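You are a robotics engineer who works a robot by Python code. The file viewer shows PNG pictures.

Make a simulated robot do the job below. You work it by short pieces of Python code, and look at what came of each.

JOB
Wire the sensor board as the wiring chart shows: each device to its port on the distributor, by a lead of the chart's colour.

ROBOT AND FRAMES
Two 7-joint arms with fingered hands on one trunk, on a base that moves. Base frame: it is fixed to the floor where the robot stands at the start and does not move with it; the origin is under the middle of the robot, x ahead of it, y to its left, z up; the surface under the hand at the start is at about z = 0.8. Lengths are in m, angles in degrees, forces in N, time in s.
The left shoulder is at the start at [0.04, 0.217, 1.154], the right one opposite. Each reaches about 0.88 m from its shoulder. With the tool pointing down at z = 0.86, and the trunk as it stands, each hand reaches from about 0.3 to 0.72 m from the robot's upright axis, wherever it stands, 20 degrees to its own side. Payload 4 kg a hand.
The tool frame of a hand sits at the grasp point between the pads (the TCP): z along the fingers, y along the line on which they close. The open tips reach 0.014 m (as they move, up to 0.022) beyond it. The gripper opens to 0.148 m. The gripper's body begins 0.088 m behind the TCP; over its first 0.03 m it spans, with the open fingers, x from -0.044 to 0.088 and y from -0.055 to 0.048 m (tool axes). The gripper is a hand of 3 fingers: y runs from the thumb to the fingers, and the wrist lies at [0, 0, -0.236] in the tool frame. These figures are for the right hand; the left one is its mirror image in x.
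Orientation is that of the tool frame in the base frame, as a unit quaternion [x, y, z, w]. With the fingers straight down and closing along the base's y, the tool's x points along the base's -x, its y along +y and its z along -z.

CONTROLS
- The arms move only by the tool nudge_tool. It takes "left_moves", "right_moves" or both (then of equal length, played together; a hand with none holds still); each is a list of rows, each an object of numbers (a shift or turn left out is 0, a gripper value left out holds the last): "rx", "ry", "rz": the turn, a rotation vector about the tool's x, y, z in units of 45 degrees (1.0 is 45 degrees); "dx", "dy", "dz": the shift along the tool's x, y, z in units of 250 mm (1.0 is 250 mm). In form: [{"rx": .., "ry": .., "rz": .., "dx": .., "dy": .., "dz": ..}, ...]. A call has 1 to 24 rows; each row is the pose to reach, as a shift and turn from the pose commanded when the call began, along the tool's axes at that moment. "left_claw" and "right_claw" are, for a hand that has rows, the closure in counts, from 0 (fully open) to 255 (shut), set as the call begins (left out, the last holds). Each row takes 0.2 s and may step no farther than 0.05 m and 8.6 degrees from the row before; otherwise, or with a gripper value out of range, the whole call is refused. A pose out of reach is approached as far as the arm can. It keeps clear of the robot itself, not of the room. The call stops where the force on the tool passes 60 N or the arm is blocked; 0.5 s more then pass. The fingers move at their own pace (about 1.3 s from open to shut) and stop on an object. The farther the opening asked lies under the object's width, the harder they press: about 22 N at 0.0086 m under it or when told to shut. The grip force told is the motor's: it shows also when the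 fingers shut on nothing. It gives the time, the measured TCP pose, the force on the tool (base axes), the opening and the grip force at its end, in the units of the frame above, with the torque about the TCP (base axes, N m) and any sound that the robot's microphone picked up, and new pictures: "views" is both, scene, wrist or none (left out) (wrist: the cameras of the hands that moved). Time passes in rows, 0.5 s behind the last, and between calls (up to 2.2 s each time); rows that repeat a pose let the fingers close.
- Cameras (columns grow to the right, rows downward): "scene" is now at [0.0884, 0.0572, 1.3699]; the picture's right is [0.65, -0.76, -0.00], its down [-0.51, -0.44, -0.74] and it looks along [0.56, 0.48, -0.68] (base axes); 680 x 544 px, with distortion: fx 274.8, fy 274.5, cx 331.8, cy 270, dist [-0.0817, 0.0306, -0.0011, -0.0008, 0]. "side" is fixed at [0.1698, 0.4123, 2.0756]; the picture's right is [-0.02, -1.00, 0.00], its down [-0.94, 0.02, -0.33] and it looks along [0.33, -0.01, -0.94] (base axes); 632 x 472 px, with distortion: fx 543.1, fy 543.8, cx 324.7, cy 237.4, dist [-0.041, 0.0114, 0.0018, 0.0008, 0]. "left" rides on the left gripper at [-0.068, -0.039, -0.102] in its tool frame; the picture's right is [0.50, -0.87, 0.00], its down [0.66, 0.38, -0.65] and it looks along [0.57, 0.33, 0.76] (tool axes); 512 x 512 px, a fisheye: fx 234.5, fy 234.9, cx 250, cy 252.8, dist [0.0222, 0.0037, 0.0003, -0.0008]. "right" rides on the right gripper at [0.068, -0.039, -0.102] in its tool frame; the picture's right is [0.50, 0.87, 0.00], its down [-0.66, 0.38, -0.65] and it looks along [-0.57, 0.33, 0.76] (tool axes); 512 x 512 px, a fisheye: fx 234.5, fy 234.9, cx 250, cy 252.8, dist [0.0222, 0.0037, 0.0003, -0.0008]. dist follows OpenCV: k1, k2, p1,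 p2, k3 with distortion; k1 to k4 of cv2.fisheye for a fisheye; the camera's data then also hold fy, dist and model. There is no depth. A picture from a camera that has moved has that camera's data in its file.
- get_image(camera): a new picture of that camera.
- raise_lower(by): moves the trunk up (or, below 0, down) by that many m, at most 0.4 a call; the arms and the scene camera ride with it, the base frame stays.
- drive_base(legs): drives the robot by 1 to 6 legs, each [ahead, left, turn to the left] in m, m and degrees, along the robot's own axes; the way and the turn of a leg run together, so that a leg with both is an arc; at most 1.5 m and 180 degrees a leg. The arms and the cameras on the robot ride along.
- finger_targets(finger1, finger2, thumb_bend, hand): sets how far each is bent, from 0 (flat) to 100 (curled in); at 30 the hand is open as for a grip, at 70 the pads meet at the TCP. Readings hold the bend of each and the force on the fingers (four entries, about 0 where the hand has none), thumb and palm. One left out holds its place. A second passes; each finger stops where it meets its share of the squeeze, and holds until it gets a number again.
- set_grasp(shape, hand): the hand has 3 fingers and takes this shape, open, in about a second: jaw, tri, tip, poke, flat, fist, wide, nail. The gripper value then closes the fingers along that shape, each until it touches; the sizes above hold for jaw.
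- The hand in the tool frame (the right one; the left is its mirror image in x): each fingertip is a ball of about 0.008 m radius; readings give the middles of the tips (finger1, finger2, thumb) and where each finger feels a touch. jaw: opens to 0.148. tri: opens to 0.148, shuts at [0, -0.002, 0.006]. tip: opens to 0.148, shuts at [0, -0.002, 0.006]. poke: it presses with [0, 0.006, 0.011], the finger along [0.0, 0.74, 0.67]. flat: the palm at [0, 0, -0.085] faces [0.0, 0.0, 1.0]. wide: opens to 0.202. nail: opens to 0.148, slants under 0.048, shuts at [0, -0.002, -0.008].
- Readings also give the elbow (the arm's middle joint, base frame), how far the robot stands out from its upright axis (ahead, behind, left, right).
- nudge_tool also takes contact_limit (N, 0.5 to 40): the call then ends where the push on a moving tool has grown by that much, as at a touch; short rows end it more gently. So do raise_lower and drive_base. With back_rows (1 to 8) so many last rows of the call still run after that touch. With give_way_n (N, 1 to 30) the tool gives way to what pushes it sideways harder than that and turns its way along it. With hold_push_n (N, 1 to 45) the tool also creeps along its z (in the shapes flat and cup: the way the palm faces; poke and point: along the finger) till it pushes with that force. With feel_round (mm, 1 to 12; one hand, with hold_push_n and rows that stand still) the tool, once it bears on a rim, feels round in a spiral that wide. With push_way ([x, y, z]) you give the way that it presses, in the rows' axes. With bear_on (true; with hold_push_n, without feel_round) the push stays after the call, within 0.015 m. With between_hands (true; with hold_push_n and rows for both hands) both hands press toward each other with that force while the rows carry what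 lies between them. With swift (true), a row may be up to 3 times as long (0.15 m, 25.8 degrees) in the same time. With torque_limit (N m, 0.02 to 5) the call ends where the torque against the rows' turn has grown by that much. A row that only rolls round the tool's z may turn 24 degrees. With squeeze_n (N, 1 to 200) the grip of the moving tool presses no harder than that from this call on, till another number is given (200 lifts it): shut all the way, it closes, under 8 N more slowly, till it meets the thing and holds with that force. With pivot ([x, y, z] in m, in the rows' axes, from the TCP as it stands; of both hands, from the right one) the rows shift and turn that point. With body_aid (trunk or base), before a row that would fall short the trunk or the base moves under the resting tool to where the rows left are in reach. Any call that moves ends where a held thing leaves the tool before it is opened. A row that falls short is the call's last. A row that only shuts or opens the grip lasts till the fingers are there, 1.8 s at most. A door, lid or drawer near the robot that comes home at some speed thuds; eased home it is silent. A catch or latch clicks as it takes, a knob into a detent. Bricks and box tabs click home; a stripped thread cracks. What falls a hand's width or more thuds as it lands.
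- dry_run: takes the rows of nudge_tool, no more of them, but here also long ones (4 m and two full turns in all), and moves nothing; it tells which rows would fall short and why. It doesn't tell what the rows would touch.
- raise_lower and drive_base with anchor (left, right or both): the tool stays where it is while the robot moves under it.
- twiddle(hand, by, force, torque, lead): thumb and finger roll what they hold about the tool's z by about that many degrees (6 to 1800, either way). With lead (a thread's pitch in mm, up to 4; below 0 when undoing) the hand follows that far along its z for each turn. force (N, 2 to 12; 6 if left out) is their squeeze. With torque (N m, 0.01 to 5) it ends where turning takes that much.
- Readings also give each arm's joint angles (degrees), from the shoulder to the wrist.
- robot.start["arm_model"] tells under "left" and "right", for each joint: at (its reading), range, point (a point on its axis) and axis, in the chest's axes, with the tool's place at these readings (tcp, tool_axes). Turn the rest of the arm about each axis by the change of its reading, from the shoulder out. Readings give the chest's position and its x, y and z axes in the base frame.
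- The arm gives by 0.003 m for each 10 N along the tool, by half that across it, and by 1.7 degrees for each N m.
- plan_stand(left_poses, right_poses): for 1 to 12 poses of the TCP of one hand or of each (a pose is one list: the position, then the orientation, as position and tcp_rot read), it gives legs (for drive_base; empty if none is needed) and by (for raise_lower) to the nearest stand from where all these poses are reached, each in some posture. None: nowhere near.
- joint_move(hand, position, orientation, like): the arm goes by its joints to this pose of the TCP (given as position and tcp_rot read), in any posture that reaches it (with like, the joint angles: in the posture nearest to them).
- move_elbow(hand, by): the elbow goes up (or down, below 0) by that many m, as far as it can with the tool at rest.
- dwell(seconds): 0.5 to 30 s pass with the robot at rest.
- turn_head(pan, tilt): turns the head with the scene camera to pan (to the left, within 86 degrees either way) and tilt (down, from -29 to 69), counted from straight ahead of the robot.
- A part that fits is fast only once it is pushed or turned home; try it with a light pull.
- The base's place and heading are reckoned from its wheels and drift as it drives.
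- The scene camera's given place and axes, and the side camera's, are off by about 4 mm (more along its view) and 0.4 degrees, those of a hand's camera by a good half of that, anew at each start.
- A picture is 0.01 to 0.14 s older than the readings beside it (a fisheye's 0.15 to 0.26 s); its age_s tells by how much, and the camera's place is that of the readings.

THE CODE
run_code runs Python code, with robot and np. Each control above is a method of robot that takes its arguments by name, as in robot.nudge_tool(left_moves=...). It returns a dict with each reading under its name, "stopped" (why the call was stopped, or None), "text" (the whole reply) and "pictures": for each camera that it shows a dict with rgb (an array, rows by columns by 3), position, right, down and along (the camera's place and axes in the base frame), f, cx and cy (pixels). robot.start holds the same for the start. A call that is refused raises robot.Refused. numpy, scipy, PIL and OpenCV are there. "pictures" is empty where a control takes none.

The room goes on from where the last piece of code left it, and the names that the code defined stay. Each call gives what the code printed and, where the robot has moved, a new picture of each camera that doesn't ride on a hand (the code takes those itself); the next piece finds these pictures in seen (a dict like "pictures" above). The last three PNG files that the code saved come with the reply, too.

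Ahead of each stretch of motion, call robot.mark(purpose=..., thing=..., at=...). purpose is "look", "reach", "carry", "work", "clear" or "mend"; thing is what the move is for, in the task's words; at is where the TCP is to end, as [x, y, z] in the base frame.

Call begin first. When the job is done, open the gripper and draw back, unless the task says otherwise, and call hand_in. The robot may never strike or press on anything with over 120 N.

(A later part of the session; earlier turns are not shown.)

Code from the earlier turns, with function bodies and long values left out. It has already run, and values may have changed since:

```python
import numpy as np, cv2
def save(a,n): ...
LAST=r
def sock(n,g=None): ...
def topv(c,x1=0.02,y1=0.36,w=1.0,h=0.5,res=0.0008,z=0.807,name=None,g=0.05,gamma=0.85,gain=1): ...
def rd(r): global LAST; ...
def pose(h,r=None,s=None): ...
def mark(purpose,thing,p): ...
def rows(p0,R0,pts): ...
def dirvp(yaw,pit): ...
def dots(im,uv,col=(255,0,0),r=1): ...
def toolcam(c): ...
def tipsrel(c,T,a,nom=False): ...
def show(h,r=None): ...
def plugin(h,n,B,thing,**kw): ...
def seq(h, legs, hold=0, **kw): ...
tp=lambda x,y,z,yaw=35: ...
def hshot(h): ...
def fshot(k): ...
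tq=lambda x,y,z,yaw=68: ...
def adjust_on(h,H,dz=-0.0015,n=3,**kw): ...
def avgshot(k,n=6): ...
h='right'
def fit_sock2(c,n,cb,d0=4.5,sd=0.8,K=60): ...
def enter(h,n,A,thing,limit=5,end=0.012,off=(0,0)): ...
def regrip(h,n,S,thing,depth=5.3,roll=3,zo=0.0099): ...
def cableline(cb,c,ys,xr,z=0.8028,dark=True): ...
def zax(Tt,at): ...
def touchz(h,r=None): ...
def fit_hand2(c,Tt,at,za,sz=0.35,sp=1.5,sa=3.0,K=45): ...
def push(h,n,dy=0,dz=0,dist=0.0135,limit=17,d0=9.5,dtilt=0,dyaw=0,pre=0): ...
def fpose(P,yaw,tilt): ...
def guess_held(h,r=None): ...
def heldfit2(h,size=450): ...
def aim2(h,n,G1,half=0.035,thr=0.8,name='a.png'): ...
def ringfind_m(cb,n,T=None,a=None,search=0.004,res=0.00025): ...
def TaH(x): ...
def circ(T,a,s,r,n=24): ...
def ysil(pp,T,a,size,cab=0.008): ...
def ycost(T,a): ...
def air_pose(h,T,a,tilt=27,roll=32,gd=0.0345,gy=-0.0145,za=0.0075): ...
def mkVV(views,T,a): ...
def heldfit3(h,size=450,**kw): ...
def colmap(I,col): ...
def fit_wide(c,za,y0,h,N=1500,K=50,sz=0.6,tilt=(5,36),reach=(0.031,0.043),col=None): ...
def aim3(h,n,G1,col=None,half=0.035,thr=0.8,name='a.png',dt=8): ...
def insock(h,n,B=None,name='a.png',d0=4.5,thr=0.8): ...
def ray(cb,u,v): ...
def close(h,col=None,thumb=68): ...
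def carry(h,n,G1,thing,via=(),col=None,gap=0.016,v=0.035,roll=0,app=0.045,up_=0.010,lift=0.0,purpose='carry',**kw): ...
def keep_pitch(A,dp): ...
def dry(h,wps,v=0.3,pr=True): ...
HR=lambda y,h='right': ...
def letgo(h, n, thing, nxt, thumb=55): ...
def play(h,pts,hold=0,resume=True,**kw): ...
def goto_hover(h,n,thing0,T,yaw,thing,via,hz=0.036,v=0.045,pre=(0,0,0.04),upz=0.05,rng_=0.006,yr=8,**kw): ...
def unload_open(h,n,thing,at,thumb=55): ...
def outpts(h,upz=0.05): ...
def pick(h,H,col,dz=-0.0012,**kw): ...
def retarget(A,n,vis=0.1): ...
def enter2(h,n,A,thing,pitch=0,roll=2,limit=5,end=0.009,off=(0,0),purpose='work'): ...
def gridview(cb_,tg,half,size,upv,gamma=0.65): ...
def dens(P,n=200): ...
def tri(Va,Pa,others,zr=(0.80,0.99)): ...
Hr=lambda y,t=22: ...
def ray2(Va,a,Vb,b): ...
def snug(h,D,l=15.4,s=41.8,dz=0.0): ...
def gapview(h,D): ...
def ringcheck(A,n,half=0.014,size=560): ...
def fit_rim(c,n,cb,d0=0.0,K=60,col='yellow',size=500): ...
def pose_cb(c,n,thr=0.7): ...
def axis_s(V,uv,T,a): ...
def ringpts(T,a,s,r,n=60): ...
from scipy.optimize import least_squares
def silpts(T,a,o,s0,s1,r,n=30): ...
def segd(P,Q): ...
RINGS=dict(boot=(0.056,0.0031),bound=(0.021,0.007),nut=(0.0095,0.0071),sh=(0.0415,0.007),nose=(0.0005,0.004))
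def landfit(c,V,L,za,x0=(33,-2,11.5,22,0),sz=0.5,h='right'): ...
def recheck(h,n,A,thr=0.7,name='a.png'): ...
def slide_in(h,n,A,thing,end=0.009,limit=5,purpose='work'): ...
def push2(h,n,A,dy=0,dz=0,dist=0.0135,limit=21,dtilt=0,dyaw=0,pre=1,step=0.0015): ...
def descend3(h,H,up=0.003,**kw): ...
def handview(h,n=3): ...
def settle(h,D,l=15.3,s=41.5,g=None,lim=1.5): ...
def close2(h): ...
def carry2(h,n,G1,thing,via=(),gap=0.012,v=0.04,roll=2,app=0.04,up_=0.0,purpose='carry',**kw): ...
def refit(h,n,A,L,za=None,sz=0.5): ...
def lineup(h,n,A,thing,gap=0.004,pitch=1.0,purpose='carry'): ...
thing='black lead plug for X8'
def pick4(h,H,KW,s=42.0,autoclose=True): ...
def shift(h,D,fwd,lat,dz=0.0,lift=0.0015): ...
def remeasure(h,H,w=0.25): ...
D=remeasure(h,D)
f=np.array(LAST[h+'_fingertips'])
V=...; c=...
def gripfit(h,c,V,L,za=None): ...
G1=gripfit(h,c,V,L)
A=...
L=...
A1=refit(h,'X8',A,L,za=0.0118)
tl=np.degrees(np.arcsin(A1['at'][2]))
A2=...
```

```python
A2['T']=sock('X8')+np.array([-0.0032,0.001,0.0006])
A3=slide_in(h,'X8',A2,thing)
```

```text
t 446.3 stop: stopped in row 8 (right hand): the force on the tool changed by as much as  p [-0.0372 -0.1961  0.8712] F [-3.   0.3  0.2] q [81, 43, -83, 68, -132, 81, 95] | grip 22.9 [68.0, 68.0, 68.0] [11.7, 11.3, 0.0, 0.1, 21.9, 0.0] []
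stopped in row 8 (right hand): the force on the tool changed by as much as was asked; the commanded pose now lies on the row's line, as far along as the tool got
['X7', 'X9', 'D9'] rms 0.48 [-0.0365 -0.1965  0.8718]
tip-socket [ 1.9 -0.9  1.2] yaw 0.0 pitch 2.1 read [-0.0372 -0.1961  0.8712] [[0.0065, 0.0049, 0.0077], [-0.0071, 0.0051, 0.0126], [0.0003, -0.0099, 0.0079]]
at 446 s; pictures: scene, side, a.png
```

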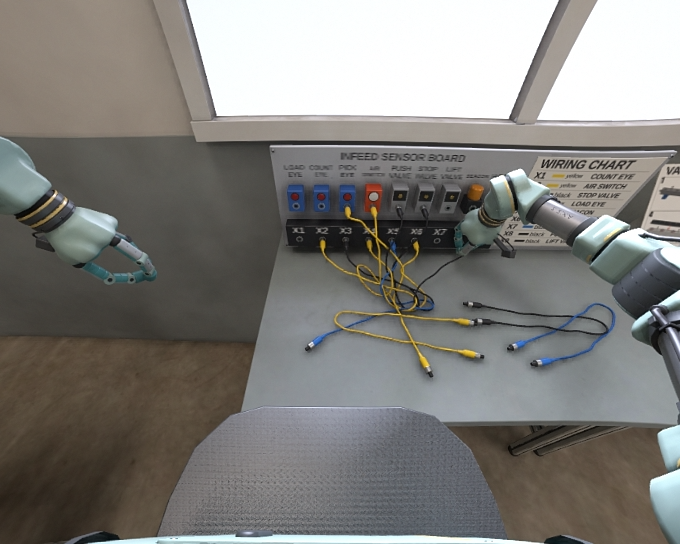

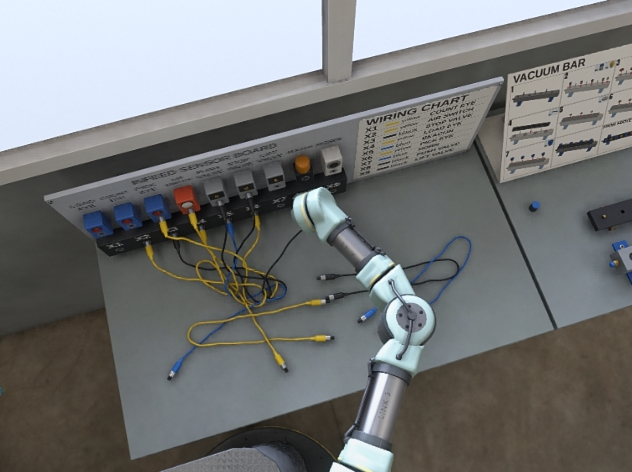

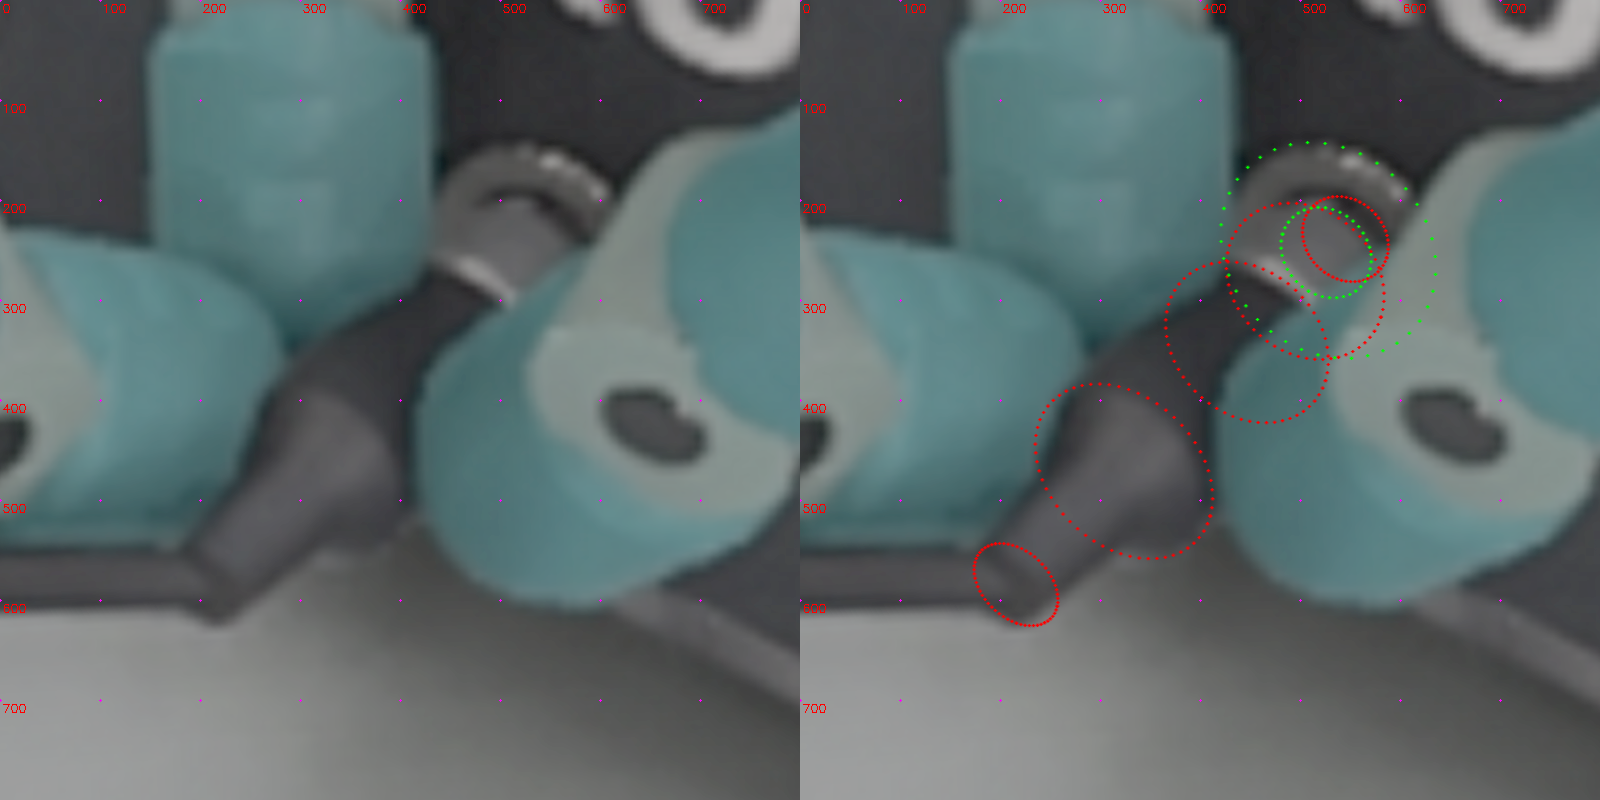

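```python
def reslide(h,n,A,thing,back=0.0025,end=0.009,limit=5):
    p0,R0=pose(h); e=A['T']-sock(n); pts=[(p0+[-back,-0.5*e[1],-0.5*e[2]],R0),(p0+[-back,-e[1],-e[2]],R0)]
    pts+=[(p0+[d-e[0],-e[1],-e[2]],R0) for d in np.arange(e[0]-back+0.0012,end+1e-4,0.0012)]; mark('work',thing,pts[-1][0])
    rd(robot.nudge_tool(**{h+'_moves':rows(p0,R0,pts)},contact_limit=limit)); show(h); print(LAST['stopped'])
    return recheck(h,n,A)
A3['T']=sock('X8')+np.array([0.0019,-0.001,0.0011])
A4=reslide(h,'X8',A3,thing,limit=7)
```

```text
t 448.6 stop: - p [-0.0319 -0.1932  0.8701] F [-5.9  1.3 -0.7] q [81, 42, -83, 66, -132, 81, 94] | grip 23.5 [68.0, 68.0, 68.0] [11.8, 12.6, 0.0, 0.0, 22.0, 0.0] []
None
['X7', 'X9', 'D9'] rms 0.62 [-0.0322 -0.1945  0.8706]
tip-socket [ 6.2  1.  -0.1] yaw -0.0 pitch 1.9 read [-0.0319 -0.1932  0.8701] [[0.0077, 0.0053, 0.008], [-0.0071, 0.0049, 0.0148], [0.0007, -0.0111, 0.0077]]
at 449 s; pictures: scene, side, a.png
```

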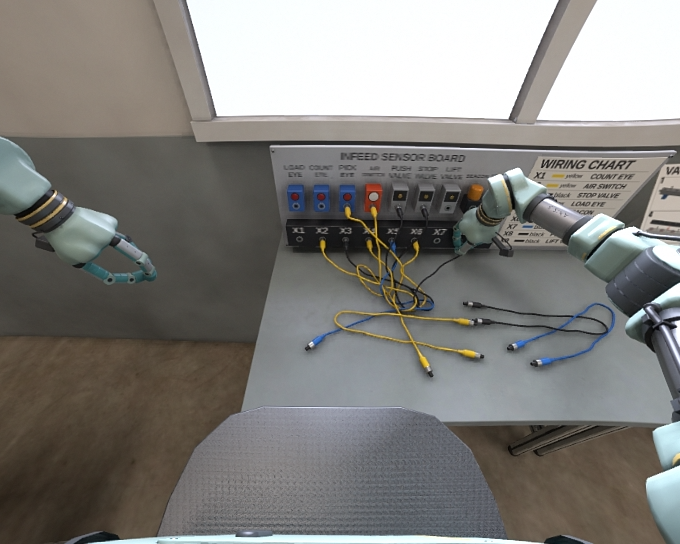

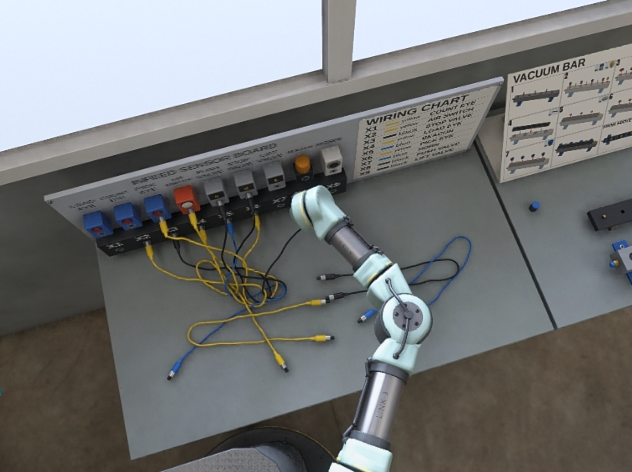

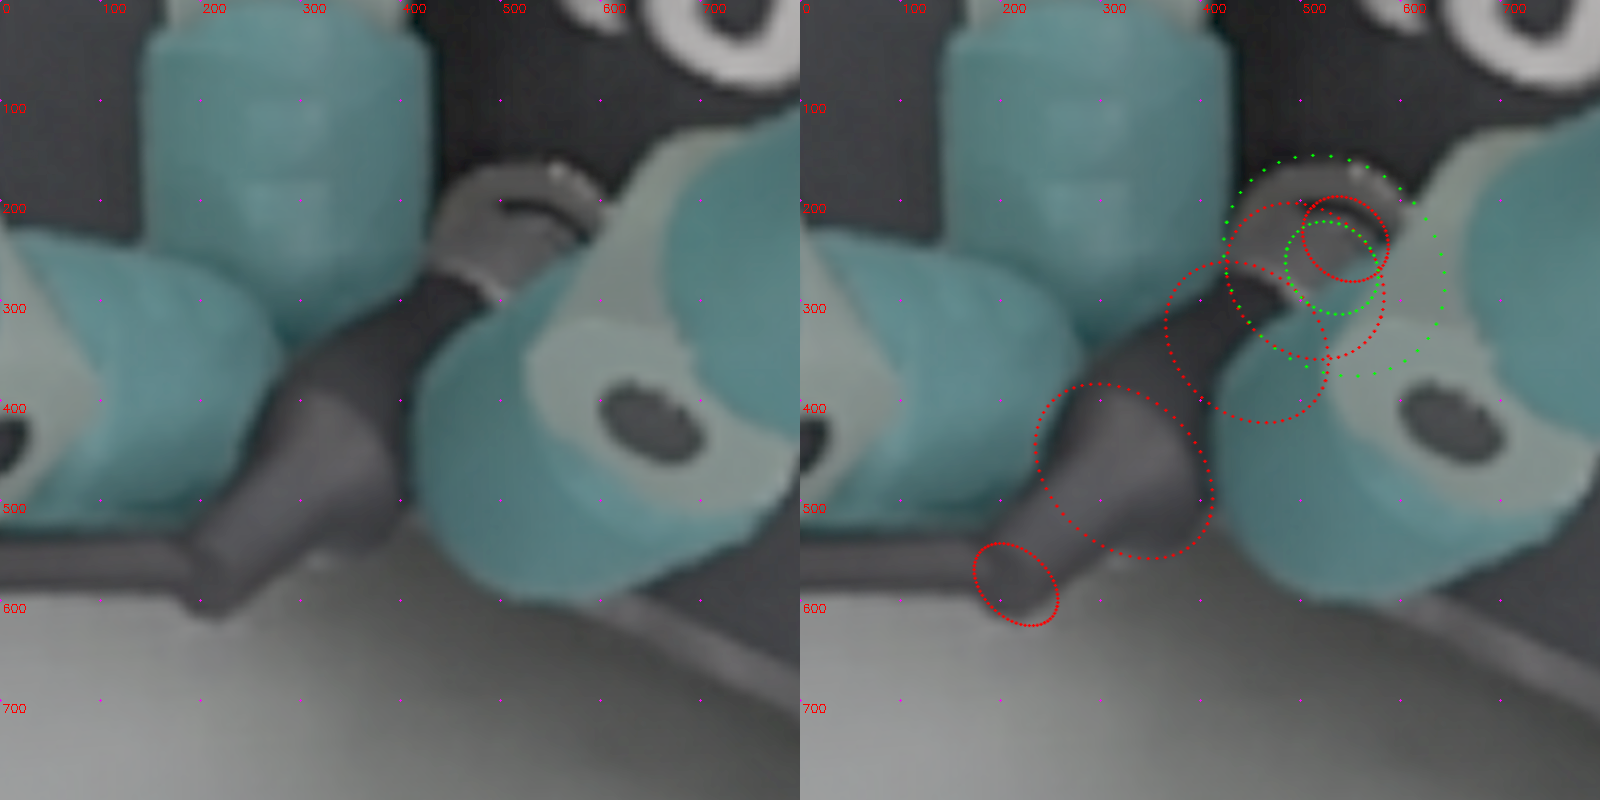

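```python
S=push2(h,'X8',A4,dy=0,dz=0.0003,dtilt=0,dist=0.009,limit=17,pre=0); print(S['snap'])
```

```text
t 450.2 stop: - p [-0.025  -0.1946  0.8716] F [-14.8   0.4   2.1] q [81, 40, -83, 63, -131, 80, 92] | grip 21.1 [67.0, 70.0, 67.0] [10.5, 11.5, 0.0, 0.1, 19.2, 0.1] []
None [[0.0106, 0.0057, 0.0081], [-0.0048, 0.0065, 0.0057], [-0.0003, -0.0162, 0.0082]]
['X7', 'X9', 'D9'] rms 0.47 [-0.0249 -0.1937  0.8718]
tip-socket [13.5  1.7  1.1] yaw -0.2 pitch 2.0 read [-0.025  -0.1946  0.8716] [[0.0109, 0.0011, 0.0087], [-0.0062, 0.0027, 0.0148], [0.001, -0.0137, 0.0102]]
[]
at 450 s; pictures: scene, side, a.png
```

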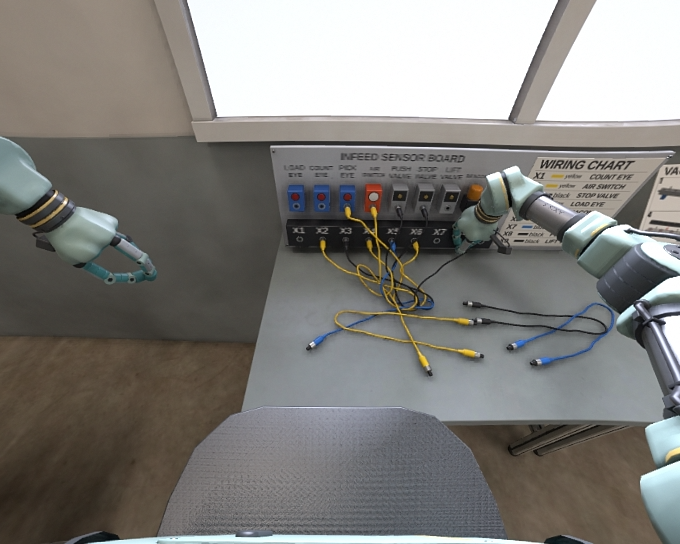

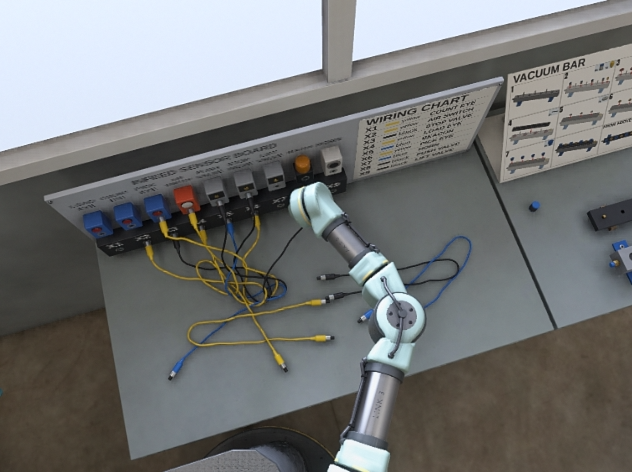

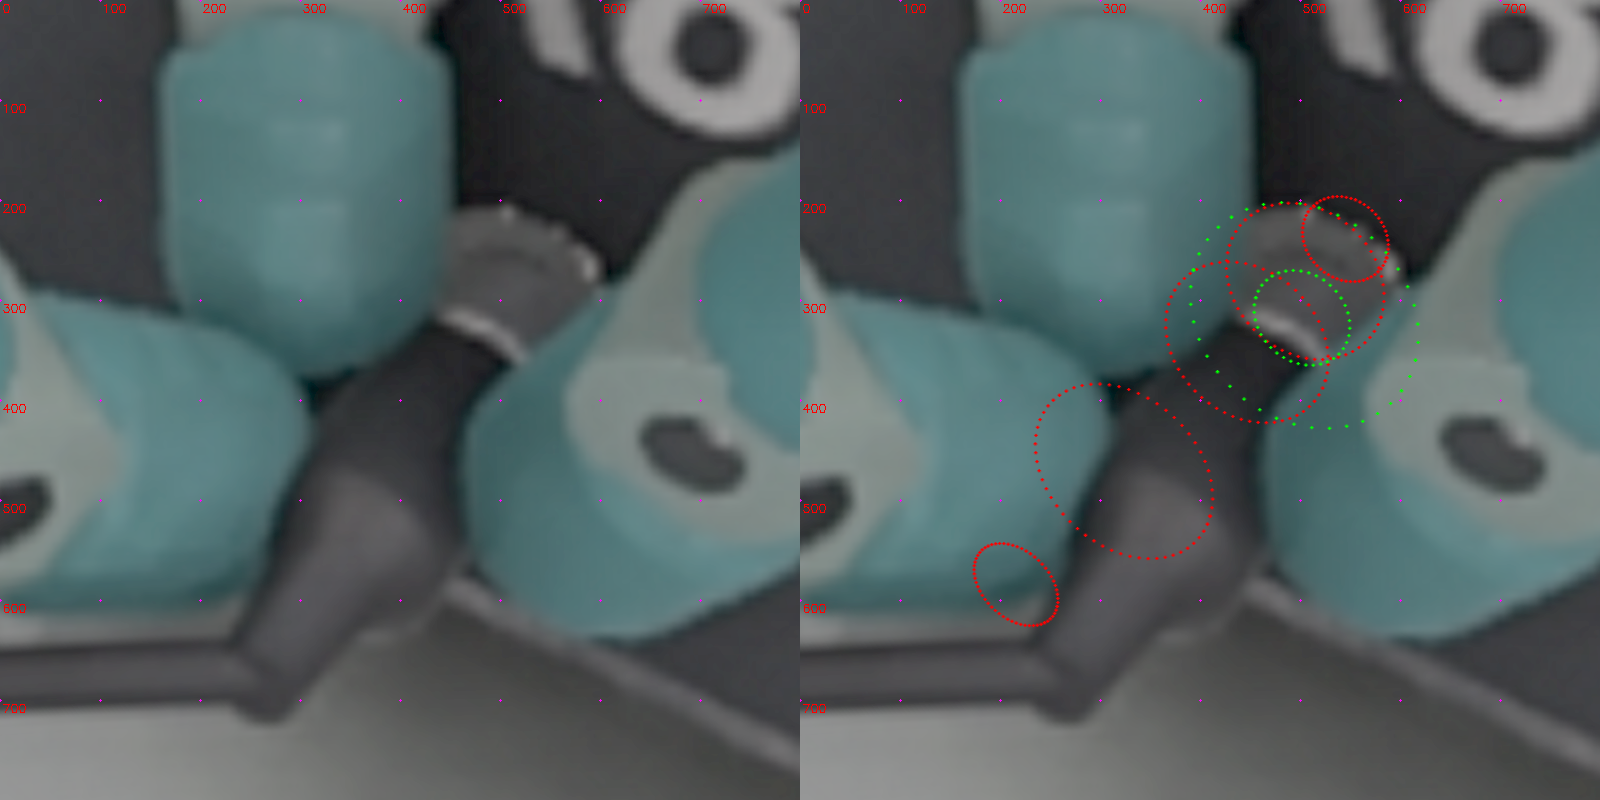

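```python
def sockfit(h,n,A,L,x0=(5,0,0),soff=0.5):
    c=A['c']; cb=A['cb']; p,R=A['p'],A['R']; V=gridview(cb,p+R@[-0.004*(1 if h=='right' else -1),-0.002,0.014],0.03,800,-R[:,2],gamma=0.55); o=cb['position']
    def Ta(x): a=dirvp(x[1],x[2]); return sock(n)+np.array([0,x[3],x[4]])*0.001+a*x[0]*0.001,a
    def curves(x):
        T,a=Ta(x); C={k:[V[1](ringpts(T,a,*v))] for k,v in RINGS.items()}; C['sil']=[V[1](q) for q in silpts(T,a,o,0.0095,0.0415,0.007)]; return C
    def res(x):
        C=curves(x); return np.r_[np.concatenate([np.min([segd(P,q) for q in C[k]],0) for k,P in L.items()])/4,x[3:]/soff]
    r_=np.random.default_rng(0); best=min((least_squares(res,np.r_[x0,0,0]+r_.normal(size=5)*[2,4,4,0.2,0.2]) for i in range(10)),key=lambda s:s.cost)
    im=V[0].copy()
    for k,qs in curves(best.x).items():
        for q in qs: dots(im,q)
    for P in L.values(): dots(im,np.array(P,float),(0,0,255),3)
    T,a=Ta(best.x); Tt,at=R.T@(T-p),R.T@a; save(im,'b.png')
    print('depth,yaw,pitch,y,z',np.round(best.x,1),'cost %.1f'%best.cost,'sd',np.round(np.sqrt(np.diag(np.linalg.inv(best.jac.T@best.jac))),1),'in hand',np.round(Tt*1000,1),np.round(at,3),'za %.1f'%(zax(Tt,at)*1000))
    return dict(A,T=T,a=a,Tt=Tt,at=at)
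L=dict(boot=[(238,652),(238,700),(268,723),(295,710)],bound=[(440,320),(465,325),(495,342),(520,362)],nut=[(490,252),(520,255),(555,275)],sh=[(335,475),(380,482),(415,515),(365,638),(410,625)])
B=sockfit(h,'X8',S,L); print(LAST['text'][-700:])
```

```text
depth,yaw,pitch,y,z [ 9.6  4.4  3.4 -0.2 -0.9] cost 9.7 sd [0.8 0.6 0.6 0.3 0.4] in hand [-27.4  -2.9  23.7] [-0.939  0.08   0.334] za 14.0
nger forces: [10.5, 11.5, 0.0, 0.1, 19.2, 0.1]
right_fingertips: [[0.0106, 0.0057, 0.0081], [-0.0048, 0.0065, 0.0057], [-0.0003, -0.0162, 0.0082]]
right_touch: [[0.0109, 0.0011, 0.0087], [-0.0062, 0.0027, 0.0148], [0.001, -0.0137, 0.0102]]
right_joint angles: [81.2, 40.0, -82.6, 62.6, -131.3, 80.5, 92.0]
right_elbow: [0.3494, 0.286, 1.1029]
right joints allow a turn about the tool's z of: [100.0, -270.0]
trunk travel left (down, up): [-0.314, 0.192]
robot x, y, heading: [-0.0939, 0.6058, 16.1]
stands out: [0.731, 0.276, 0.628, 0.495]
chest position: [-0.0899, 0.6058, 1.1428]
chest axes: [[0.9606, 0.2781, -0.0016], [-0.2781, 0.9606, -0.0009], [0.0013, 0.0013, 1.0]]
head pan, tilt: [0.1, 45.1]
at 450 s; pictures: b.png
```

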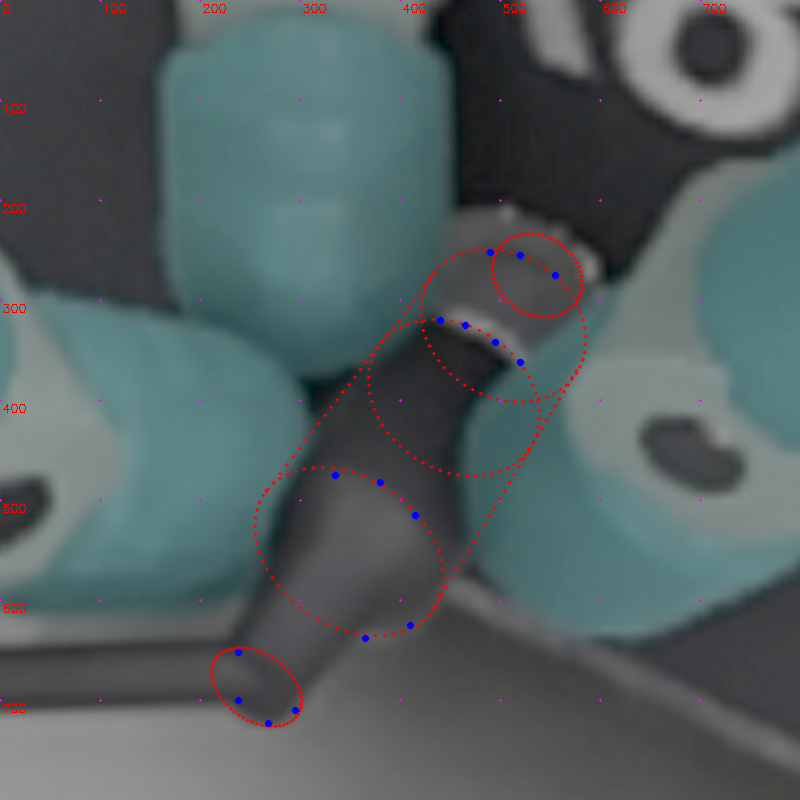

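```python
S=push2(h,'X8',B,dy=0.0022,dz=0.0012,dtilt=2,dist=0.004,limit=10,pre=2,step=0.001); print(S['snap'])
```

```text
t 452.0 stop: - p [-0.0214 -0.1943  0.8725] F [-19.4  -3.2   0.7] q [80, 41, -82, 65, -132, 78, 94] | grip 25.6 [67.0, 70.0, 67.0] [9.7, 26.3, 0.0, 0.1, 15.8, 0.1] ['heard: snap']
None [[0.0086, 0.0101, 0.0072], [-0.0039, 0.0079, 0.006], [0.0007, -0.0144, 0.006]]
['X9', 'D9'] rms 0.35 [-0.0213 -0.1942  0.8721]
tip-socket [13.5  0.1  1.3] yaw 4.5 pitch 5.5 read [-0.0214 -0.1943  0.8725] [[0.007, 0.0037, 0.0072], [-0.0337, 0.0191, -0.0208], [0.0013, -0.0089, 0.0082]]
['heard: snap']
at 452 s; pictures: scene, side, a.png
```

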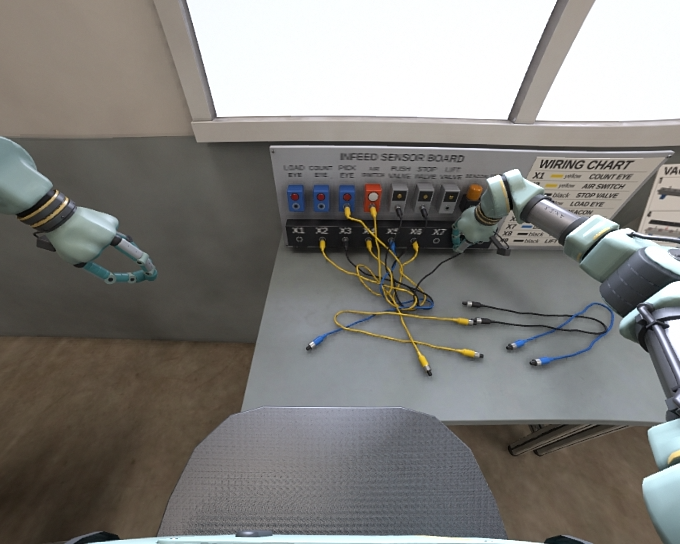

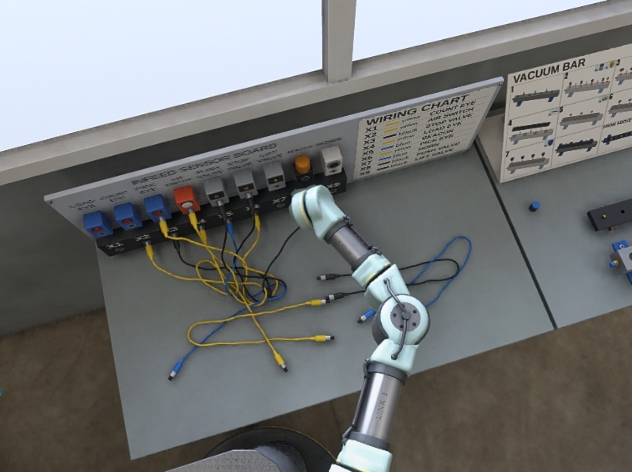

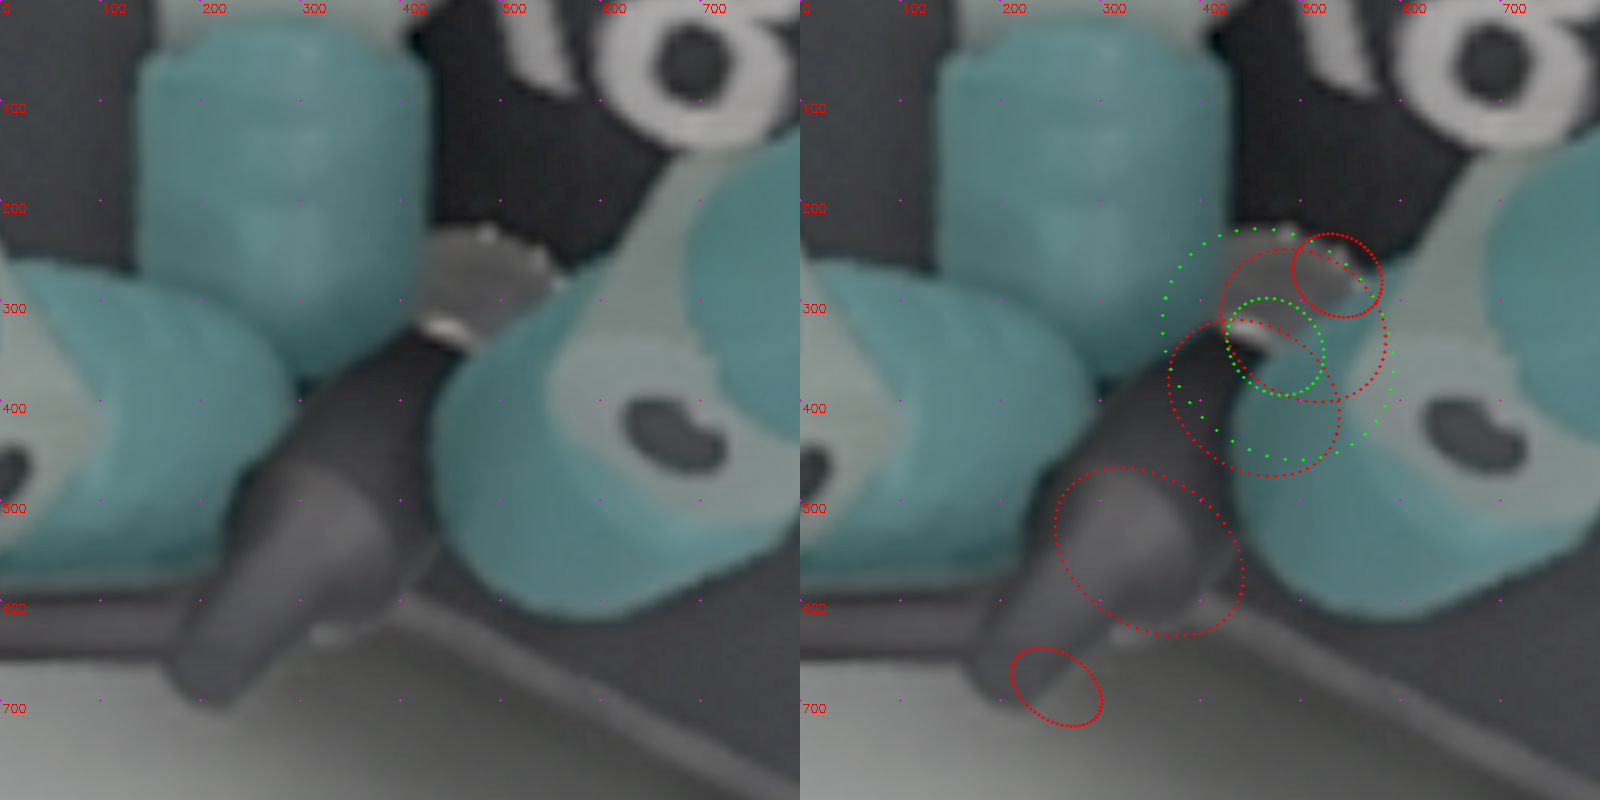

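```python
cs=avgshot('scene',8); cd=avgshot('side',8)
save(topv(cs,0.02,0.02,0.66,0.44,0.0006,g=0.05),'a.png')
save(topv(cd,0.02,0.02,0.66,0.44,0.0006,g=0.05),'b.png')
```

```text
at 452 s; pictures: a.png, b.png
```

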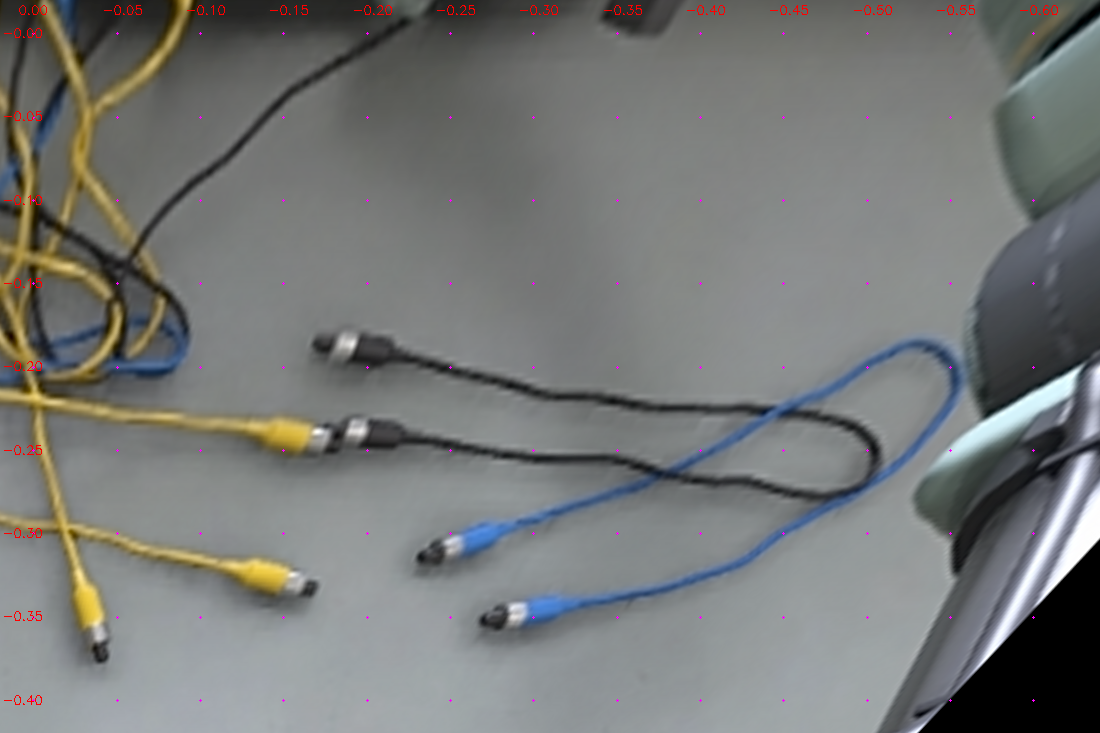

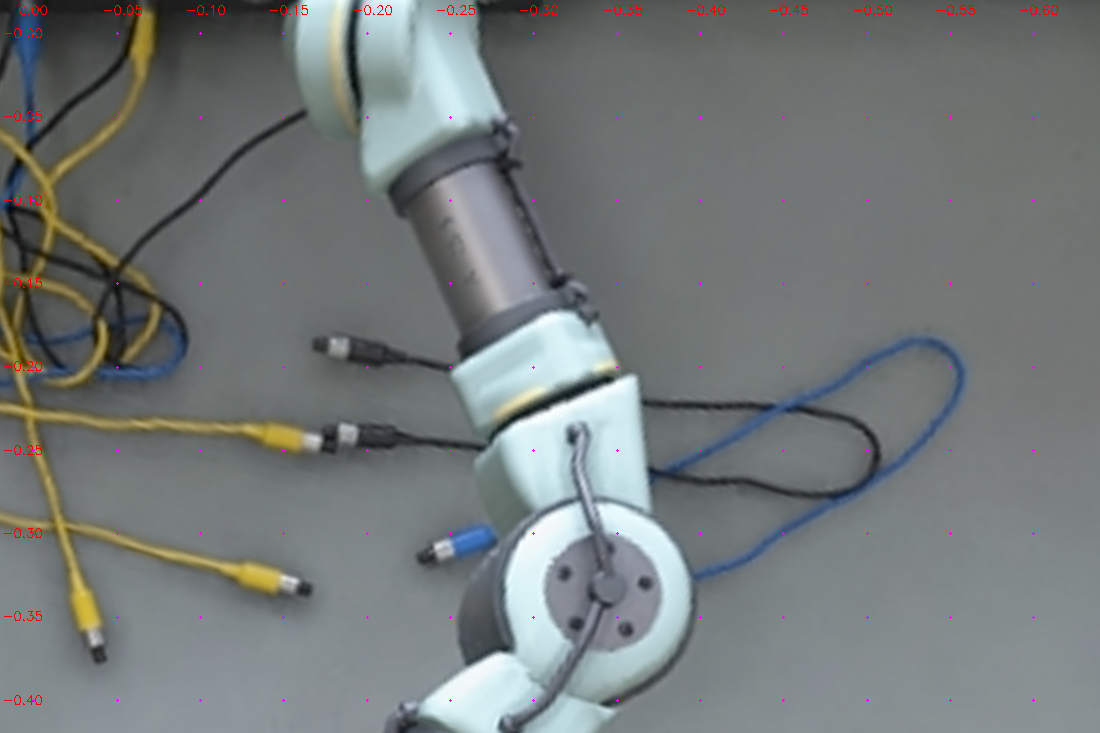

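```python
thing0=thing; thing='black lead plug for X9'; KW=dict(psi=4,gd=0.0345,gy=-0.014)
T=np.array([-0.240,-0.173,0.807])
H=goto_hover(h,'X8',thing0,T,86,thing,via=[((-0.13,-0.20,0.92),25)],pre=(0.012,0,0.035),upz=0.04,rng_=0.007,**KW)
```

```text
t 452.9 stop: - p [-0.0238 -0.1916  0.8704] F [-2.3 -2.5  0.8] q [80, 42, -82, 67, -134, 79, 96] | grip 10.0 [68.0, 69.0, 67.0] [5.1, 4.7, 0.0, 0.0, 10.6, 0.0] []
t 454.4 stop: - p [-0.0244 -0.1887  0.8717] F [-2.1  1.2  0.6] q [80, 42, -82, 67, -133, 79, 96] | grip 0.9 [70.0, 70.0, 54.0] [0.1, 1.8, 0.0, 0.0, 0.1, 0.0] []
t 458.5 stop: - p [-0.2571 -0.2082  0.8536] F [-0.6 -0.4  1. ] q [74, 71, -83, 95, -98, 84, 4] | grip 0.1 [70.0, 71.0, 55.0] [0.1, 0.0, 0.1, 0.0, 0.0, 0.0] []
plug [-0.2406 -0.1718  0.807 ] yaw 84.9 pitch 0.0 s 2.73 []
at 458 s; pictures: scene, side, a.png
```

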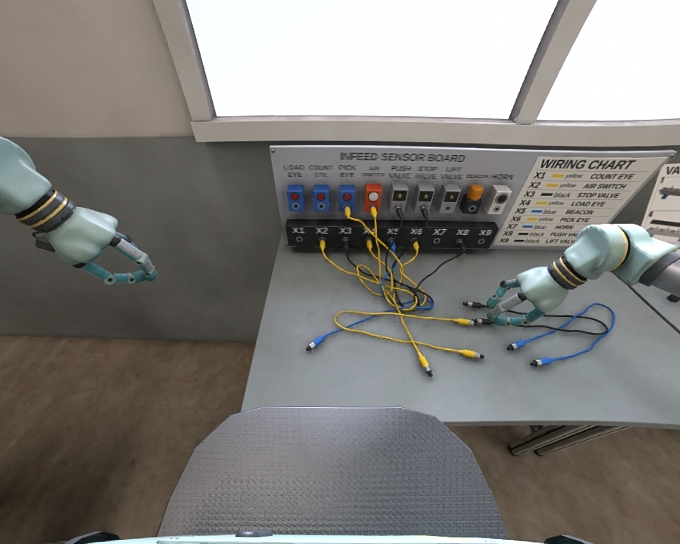

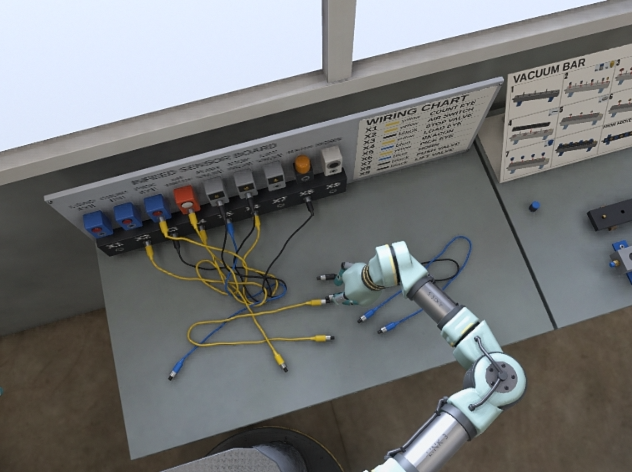

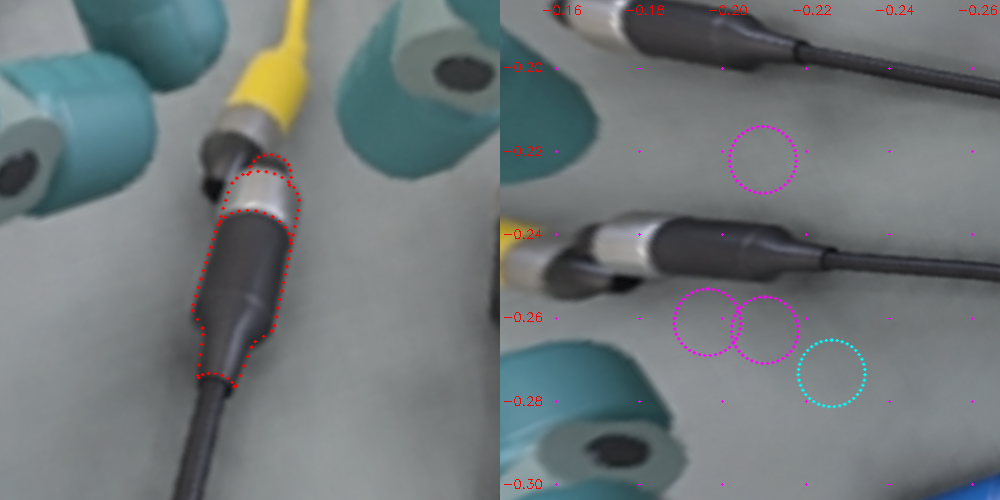

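```python
def fingers_ok(h):
    f=np.array(LAST[h+'_fingertips']); return abs(f[0][1]-f[1][1])<0.0018 and abs(f[0][0]+f[1][0])<0.003 and abs(0.5*(f[0][1]+f[1][1])-0.0038)<0.0013
def rearf(h): return max(LAST[h+'_finger forces'])
def pick4(h,H,KW,s=41.8,autoclose=True):
    D=descend3(h,H,up=0.0035,**KW); t=tipsrel(D['c'],D['T'],D['a'],True)
    if not(14.5<abs(t[0][1])<23 and 35<t[0][0]<47 and rearf(h)<0.5): print('CHECK');return D,None,None
    D=settle(h,D,s=s,lim=1.2); t=tipsrel(D['c'],D['T'],D['a'],True)
    ok=14.0<abs(t[0][1])<16.7 and 13<abs(t[1][1])<16.3 and 38.5<t[0][0]<44 and t[0][2]<2.6 and rearf(h)<2.2 and fingers_ok(h) and LAST['stopped']
    if not(ok and autoclose): print('NOT CLOSED'); return D,None,None
    c,V=close2(h); return D,c,V
print(LAST[h+'_fingertips'],fingers_ok(h))
if not fingers_ok(h): rd(robot.finger_targets(finger1=70,finger2=70,hand=h)); print(LAST[h+'_fingertips'])
D,c,V=pick4(h,H,KW)
```

```text
[[0.0082, 0.0041, 0.0071], [-0.0062, -0.0018, 0.0066], [-0.0005, -0.0363, 0.0055]] False
[[0.0074, 0.0038, 0.0055], [-0.0065, 0.0037, 0.0059], [-0.0005, -0.0363, 0.0055]]
t 461.4 stop: - p [-0.2585 -0.206   0.8189] F [-0.1 -0.9  0.7] q [70, 70, -83, 94, -98, 78, 6] | grip 0.1 [70.0, 70.0, 55.0] [0.1, 0.0, 0.0, 0.1, 0.0, 0.1] []
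plug [-0.2426 -0.1739  0.8078] yaw 85.3 s 2.28, axial vs before -2.2 tips s,l,u [[38.7, 19.2, 4.2], [24.9, 18.4, 10.4], [35.1, -21.5, 7.3]]
[[0.0074, 0.0038, 0.0055], [-0.0065, 0.0037, 0.0059], [-0.0005, -0.0363, 0.0055]] None
shift [ 3.6 -3.7  0. ] down to 6.0
t 463.0 stop: stopped in row 5 (right hand): the force on the tool changed by as much as  p [-0.2545 -0.2095  0.8172] F [ 0.4 -0.1  0.6] q [70, 70, -84, 93, -98, 78, 4] | grip 0.3 [70.0, 70.0, 55.0] [0.1, 0.0, 0.1, 0.0, 0.0, 0.1] []
plug [-0.2423 -0.1698  0.8071] yaw 87.8 s 2.26, axial vs before 3.5 tips s,l,u [[43.6, 16.3, 1.7], [29.8, 14.9, 7.9], [41.8, -24.5, 4.8]]
[[0.0074, 0.0038, 0.0055], [-0.0089, 0.0028, 0.006], [-0.0005, -0.0363, 0.0055]] None
t 464.3 stop: - p [-0.2545 -0.2098  0.8174] F [ 0.5 -0.4  1.8] q [70, 70, -84, 93, -98, 78, 4] | grip 23.3 [68.0, 68.0, 68.0] [14.9, 9.3, 0.0, 0.1, 20.9, 0.0] []
[[0.0071, 0.0098, 0.0065], [-0.0079, 0.0088, 0.007], [0.0, -0.0146, 0.0069]] [[0.0061, 0.0055, 0.0085], [-0.0085, 0.0039, 0.013], [0.0, -0.0099, 0.0087]] tz 0.0101
at 464 s; pictures: scene, side, b.png, a.png
```

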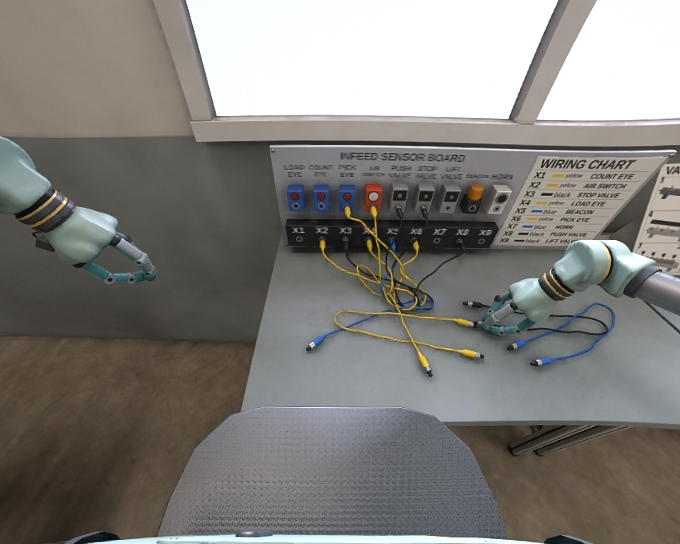

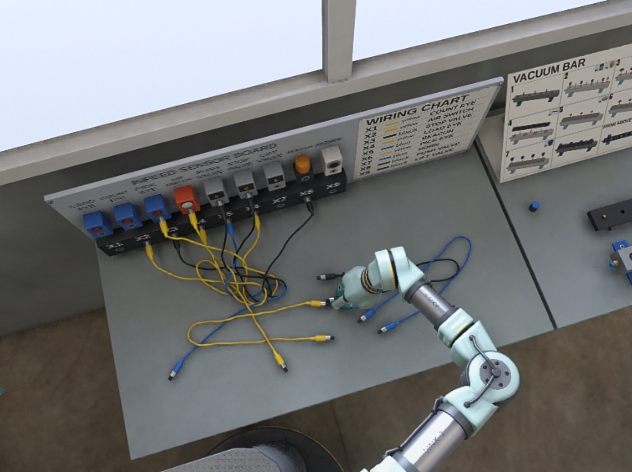

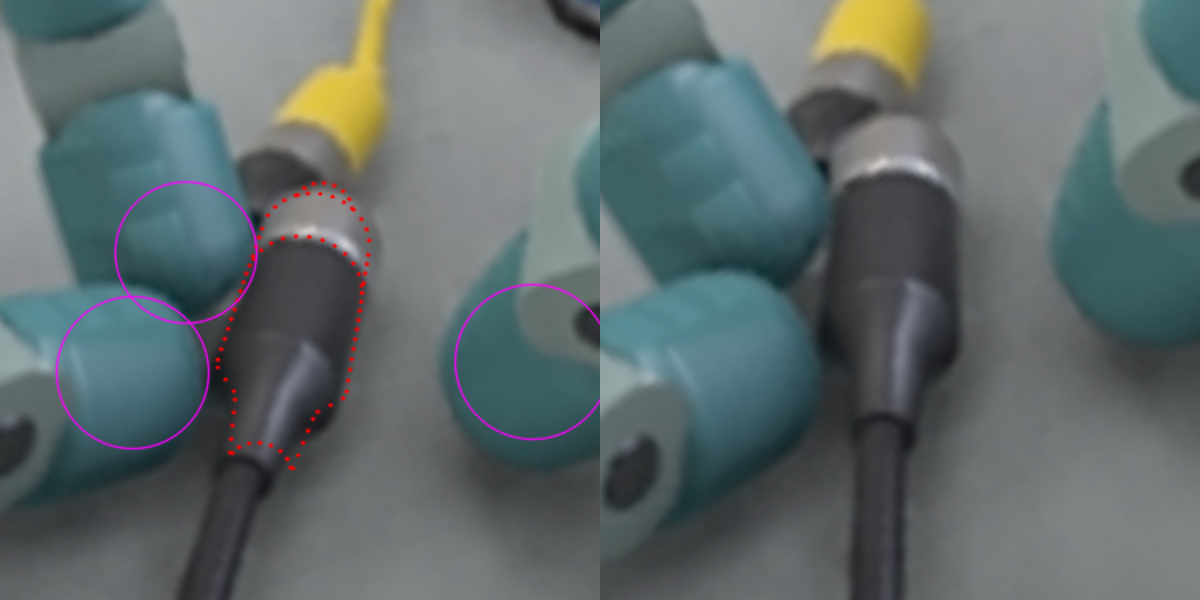

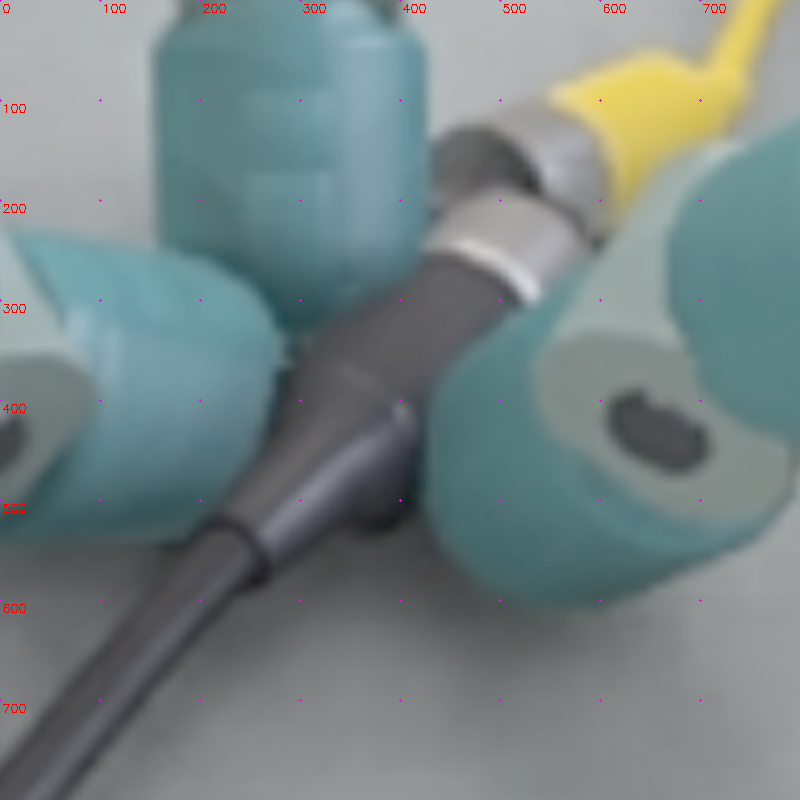

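```python
L=dict(boot=[(205,520),(228,517),(255,538),(272,565),(258,588)],bound=[(430,255),(460,258),(490,275),(520,303)],nut=[(480,197),(515,195),(550,208),(585,245)],sh=[(345,370),(385,390),(412,430),(408,510),(378,532)])
G1=gripfit(h,c,V,L)
if abs(np.degrees(np.arcsin(G1['at'][2]))-24)<3:
    p0=pose(h)[0]
    A=carry2(h,'X9',G1,thing,via=[(p0+[0.003,-0.006,0.045],75),((-0.17,-0.255,0.885),15)],blend=0.03,up_=0.004,v=0.035)
```

```text
s0,y,za,tilt,yaw [36.7 -1.2 12.2 22.  -0.6] cost 7.0 sd [0.5 0.3 0.5 0.4 0.5] Tt [-34.   -1.6  26. ] reach 41.3
pitch 2.1
t 467.8 stop: - p [-0.0532 -0.2623  0.8727] F [-0.4 -0.4  0.2] q [80, 48, -80, 65, -128, 81, 84] | grip 21.6 [68.0, 68.0, 68.0] [11.8, 10.2, 0.1, 0.0, 21.3, 0.0] []
[[0.007, 0.0106, 0.0071], [-0.0079, 0.0088, 0.007], [-0.0005, -0.0135, 0.0069]] tz 0.0086 (was 0.0101)
[] rms 0.00 [-0.0542 -0.2621  0.8731]
tip-socket [-13.    0.3   0.5] yaw 0.4 pitch -0.4 read [-0.0532 -0.2623  0.8727] [[0.0063, 0.0065, 0.0073], [-0.0075, 0.0046, 0.0113], [-0.0004, -0.0102, 0.0073]]
at 468 s; pictures: scene, side, b.png, a.png
```

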